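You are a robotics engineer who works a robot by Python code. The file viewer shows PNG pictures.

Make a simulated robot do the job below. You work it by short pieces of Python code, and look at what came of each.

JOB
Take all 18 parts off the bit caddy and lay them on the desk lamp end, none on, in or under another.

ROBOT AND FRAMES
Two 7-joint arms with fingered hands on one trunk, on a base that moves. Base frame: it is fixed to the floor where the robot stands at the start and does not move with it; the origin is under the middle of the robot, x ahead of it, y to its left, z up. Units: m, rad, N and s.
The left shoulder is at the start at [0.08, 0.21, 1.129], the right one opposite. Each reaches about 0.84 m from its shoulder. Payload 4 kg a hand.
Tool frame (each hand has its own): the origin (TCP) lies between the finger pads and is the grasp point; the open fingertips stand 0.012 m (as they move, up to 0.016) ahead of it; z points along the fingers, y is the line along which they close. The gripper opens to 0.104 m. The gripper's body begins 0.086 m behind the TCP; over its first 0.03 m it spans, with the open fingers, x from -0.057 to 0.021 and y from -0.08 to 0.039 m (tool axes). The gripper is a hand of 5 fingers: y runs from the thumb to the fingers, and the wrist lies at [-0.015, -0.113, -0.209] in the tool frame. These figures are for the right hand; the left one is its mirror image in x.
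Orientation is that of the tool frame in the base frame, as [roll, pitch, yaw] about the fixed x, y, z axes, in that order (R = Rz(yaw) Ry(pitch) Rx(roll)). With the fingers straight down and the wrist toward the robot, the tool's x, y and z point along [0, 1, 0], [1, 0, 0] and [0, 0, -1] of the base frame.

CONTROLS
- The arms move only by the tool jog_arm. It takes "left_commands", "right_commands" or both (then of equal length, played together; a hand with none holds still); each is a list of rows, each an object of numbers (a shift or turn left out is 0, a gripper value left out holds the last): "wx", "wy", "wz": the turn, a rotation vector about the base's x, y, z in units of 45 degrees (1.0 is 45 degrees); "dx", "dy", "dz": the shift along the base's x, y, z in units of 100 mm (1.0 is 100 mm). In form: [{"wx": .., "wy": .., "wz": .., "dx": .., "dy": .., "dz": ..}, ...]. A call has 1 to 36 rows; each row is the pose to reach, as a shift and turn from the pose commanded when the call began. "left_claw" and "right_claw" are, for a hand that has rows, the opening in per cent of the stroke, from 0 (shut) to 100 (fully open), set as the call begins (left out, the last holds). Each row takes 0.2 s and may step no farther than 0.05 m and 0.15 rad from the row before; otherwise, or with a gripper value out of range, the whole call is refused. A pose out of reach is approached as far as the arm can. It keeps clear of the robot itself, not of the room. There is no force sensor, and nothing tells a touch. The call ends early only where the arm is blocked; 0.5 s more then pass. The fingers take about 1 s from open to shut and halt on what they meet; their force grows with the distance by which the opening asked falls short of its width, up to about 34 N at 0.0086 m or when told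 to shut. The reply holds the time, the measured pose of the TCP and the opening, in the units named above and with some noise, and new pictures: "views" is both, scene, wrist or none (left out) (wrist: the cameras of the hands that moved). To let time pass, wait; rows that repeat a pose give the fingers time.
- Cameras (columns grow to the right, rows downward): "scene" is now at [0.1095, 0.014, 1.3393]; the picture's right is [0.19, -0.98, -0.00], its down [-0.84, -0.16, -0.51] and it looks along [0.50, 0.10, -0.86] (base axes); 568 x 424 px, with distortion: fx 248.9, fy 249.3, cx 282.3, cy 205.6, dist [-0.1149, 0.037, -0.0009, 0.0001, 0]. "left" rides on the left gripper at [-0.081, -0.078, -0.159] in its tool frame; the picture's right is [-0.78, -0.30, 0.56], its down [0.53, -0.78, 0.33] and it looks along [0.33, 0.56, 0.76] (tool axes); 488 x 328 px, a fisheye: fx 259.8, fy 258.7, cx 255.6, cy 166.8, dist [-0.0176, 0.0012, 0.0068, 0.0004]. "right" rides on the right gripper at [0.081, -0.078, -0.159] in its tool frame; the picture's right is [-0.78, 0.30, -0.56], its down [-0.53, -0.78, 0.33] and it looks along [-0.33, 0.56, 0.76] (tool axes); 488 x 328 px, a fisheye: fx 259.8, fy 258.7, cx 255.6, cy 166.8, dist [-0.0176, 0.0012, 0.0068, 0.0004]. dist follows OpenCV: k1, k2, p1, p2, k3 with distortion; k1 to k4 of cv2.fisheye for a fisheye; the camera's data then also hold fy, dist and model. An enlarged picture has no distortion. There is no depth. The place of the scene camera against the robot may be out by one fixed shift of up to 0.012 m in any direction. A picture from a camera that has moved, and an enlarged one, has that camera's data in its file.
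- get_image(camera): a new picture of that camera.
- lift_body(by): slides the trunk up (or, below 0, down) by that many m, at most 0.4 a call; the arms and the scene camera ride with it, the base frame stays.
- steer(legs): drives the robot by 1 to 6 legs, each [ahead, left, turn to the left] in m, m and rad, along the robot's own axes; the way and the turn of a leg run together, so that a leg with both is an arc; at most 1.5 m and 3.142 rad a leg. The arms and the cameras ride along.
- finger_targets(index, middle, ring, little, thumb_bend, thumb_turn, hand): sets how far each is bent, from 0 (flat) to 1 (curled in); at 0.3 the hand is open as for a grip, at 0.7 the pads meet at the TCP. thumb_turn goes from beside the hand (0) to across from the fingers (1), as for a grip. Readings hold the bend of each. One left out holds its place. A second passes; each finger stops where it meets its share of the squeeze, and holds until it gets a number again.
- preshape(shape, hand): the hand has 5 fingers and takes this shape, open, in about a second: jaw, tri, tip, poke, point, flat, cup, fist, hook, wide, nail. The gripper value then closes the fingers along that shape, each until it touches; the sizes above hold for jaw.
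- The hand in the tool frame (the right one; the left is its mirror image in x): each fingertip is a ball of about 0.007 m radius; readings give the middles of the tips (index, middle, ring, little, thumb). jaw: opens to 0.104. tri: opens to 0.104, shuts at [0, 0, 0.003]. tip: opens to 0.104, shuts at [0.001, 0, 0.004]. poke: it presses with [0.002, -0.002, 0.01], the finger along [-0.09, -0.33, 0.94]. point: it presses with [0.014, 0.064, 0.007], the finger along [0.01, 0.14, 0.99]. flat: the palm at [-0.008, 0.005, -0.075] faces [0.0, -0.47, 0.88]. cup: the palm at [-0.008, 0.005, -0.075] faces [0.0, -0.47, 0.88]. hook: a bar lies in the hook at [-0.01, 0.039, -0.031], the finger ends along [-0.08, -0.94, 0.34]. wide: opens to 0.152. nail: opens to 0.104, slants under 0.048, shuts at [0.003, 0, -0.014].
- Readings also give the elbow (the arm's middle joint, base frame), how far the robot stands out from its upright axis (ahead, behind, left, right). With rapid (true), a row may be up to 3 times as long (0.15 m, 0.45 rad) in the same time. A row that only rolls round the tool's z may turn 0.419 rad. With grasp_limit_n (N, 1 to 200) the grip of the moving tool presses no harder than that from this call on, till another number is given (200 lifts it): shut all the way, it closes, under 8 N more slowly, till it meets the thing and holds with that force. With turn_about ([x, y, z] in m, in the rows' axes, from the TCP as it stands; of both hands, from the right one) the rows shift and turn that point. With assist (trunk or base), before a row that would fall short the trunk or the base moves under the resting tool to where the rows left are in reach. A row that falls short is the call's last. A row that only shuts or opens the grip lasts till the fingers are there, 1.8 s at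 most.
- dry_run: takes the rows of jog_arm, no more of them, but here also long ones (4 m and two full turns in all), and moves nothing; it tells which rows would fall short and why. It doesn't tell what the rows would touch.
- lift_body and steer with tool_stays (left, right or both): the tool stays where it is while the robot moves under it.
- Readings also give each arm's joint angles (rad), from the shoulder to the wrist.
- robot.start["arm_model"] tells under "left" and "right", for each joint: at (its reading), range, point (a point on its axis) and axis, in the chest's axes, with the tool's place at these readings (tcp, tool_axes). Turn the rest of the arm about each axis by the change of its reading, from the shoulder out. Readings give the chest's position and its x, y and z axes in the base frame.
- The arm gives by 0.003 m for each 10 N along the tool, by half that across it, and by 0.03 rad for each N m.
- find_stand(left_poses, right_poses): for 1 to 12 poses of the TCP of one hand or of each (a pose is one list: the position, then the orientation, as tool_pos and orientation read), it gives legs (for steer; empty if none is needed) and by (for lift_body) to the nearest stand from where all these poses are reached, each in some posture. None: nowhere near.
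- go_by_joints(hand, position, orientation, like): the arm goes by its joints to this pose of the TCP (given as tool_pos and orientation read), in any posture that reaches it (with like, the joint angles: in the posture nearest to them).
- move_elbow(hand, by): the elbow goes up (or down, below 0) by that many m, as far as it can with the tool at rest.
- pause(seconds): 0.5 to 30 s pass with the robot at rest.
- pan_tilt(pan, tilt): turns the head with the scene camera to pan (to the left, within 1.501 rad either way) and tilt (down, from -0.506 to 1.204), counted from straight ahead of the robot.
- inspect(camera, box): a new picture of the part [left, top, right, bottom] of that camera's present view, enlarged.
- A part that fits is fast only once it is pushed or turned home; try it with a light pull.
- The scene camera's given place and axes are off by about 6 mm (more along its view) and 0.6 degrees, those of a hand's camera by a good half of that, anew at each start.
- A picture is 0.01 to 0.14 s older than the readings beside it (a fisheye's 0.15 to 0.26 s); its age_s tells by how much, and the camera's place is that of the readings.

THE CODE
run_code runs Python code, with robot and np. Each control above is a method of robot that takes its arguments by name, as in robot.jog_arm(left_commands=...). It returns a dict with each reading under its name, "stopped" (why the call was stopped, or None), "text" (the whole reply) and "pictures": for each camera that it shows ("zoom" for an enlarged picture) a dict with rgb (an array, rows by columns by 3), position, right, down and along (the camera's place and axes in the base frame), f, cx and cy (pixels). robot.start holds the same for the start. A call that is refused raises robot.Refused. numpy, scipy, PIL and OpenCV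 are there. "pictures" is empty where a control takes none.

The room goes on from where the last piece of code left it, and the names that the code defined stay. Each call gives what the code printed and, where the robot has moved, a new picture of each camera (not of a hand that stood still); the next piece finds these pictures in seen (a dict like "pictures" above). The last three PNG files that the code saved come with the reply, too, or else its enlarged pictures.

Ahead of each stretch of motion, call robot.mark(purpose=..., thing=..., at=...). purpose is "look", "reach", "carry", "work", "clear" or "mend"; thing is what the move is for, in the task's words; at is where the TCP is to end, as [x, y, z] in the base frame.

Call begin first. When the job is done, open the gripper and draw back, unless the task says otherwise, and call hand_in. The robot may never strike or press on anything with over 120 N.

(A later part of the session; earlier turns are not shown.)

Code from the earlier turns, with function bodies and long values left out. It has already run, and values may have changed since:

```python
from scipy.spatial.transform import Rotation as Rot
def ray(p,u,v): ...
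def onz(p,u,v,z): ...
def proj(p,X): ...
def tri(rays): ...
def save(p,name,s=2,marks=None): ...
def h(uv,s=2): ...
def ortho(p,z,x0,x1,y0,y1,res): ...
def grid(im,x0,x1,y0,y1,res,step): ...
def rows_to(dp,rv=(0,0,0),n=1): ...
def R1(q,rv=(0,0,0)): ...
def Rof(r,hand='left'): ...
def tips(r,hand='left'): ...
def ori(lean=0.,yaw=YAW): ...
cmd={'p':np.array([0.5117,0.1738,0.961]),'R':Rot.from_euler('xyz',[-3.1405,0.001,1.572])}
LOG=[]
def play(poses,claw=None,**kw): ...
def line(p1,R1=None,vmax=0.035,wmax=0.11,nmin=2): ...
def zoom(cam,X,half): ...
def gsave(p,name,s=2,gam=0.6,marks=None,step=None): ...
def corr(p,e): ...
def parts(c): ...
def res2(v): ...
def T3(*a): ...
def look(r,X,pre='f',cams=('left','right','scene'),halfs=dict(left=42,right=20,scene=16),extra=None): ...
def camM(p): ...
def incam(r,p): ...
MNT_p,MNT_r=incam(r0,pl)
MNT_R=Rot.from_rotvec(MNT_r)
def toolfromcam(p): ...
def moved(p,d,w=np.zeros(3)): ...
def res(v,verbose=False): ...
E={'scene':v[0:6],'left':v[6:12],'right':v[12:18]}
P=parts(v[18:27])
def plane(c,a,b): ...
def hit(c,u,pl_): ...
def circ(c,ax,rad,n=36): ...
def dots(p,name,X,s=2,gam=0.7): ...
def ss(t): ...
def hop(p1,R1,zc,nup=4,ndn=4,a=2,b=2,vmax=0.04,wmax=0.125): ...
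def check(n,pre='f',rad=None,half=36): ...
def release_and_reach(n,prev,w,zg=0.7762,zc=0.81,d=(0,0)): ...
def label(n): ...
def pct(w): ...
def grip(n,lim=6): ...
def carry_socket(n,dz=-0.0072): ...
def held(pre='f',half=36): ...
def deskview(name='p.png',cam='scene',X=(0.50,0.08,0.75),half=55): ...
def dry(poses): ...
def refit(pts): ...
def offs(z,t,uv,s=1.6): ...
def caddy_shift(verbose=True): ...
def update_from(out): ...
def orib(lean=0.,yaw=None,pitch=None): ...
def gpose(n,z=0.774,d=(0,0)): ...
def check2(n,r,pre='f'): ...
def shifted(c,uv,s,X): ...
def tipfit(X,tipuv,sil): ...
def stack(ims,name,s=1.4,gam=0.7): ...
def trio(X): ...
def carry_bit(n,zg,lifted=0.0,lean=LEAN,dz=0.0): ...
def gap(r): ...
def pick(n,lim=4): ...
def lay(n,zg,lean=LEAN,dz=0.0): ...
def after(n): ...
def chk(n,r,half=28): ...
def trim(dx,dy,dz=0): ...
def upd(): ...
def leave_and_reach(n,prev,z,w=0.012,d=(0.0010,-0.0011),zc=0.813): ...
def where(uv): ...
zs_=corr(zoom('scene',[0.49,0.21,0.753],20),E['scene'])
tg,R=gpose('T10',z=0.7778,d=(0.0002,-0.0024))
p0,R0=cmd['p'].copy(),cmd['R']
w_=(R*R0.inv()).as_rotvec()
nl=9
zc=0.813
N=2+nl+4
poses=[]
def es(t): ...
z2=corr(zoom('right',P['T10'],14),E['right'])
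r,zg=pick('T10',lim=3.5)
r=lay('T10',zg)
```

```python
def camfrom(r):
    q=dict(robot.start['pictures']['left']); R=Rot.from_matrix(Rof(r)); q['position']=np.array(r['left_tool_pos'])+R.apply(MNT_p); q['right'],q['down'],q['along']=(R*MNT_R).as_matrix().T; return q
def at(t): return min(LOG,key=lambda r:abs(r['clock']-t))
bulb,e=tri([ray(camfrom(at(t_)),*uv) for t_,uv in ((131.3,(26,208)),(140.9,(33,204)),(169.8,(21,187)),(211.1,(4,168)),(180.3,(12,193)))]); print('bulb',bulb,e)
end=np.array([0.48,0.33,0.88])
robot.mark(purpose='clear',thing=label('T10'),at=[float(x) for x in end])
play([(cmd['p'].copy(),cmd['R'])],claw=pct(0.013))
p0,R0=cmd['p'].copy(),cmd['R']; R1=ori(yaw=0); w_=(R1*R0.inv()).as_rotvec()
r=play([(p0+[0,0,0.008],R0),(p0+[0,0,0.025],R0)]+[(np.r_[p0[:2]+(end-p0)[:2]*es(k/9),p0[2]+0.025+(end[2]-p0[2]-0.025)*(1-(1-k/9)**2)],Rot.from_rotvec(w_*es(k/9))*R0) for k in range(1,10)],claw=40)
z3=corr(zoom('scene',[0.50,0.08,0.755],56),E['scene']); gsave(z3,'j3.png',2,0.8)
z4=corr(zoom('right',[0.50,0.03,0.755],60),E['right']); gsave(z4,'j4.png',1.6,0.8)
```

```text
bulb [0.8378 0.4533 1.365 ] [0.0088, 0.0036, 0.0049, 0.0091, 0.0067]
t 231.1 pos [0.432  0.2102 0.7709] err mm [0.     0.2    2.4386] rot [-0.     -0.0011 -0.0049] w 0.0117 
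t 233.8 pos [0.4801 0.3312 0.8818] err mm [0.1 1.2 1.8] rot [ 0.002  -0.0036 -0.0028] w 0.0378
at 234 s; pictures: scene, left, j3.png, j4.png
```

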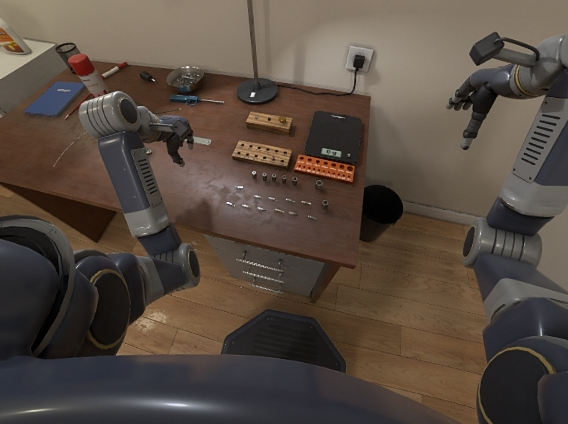

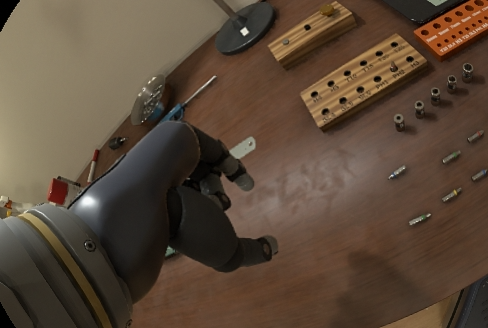

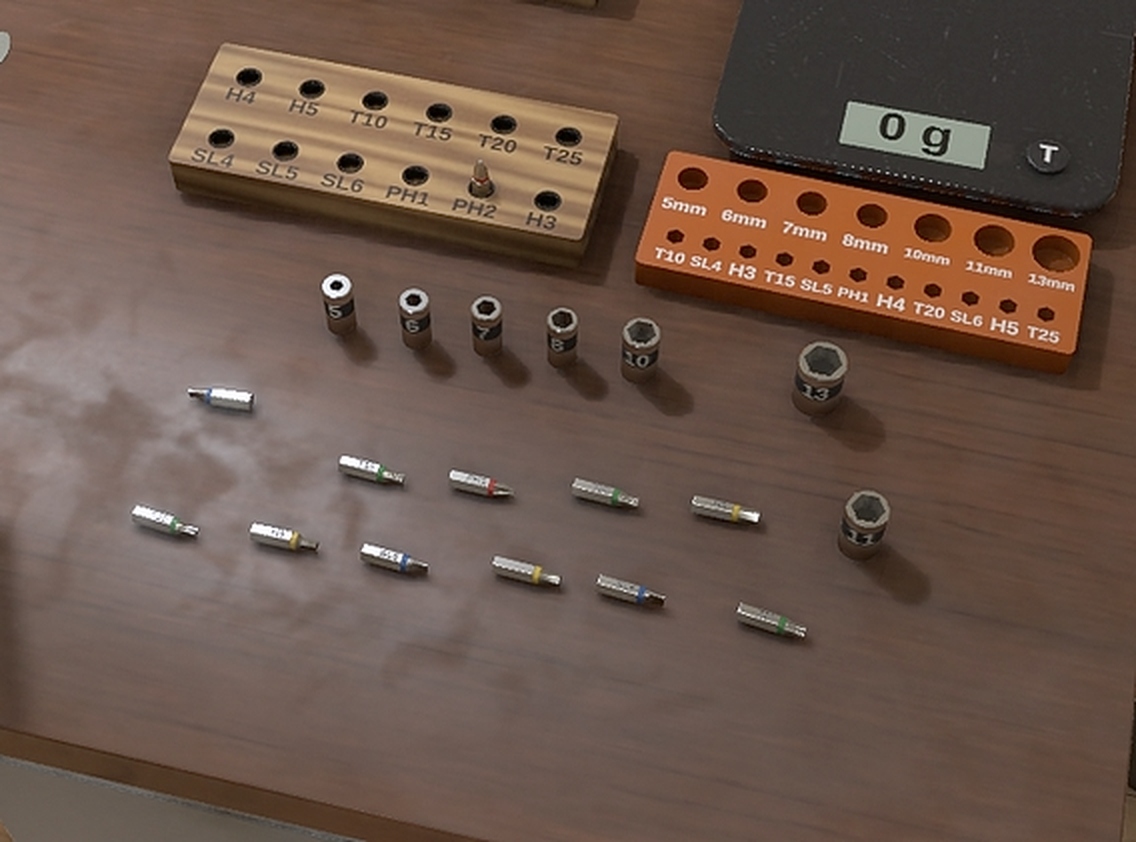

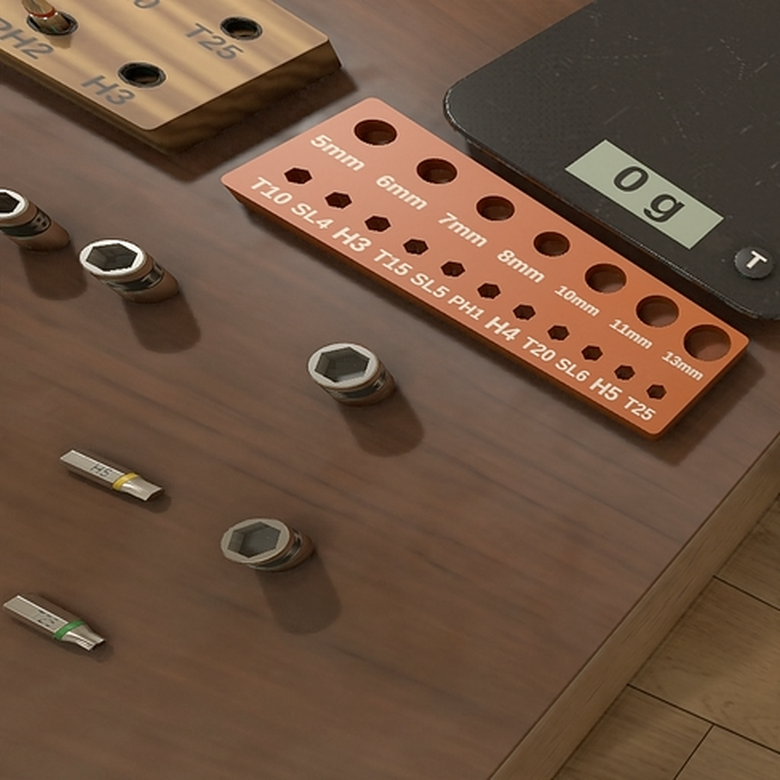

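Request:
hand_in()

```text
Handed in.
```

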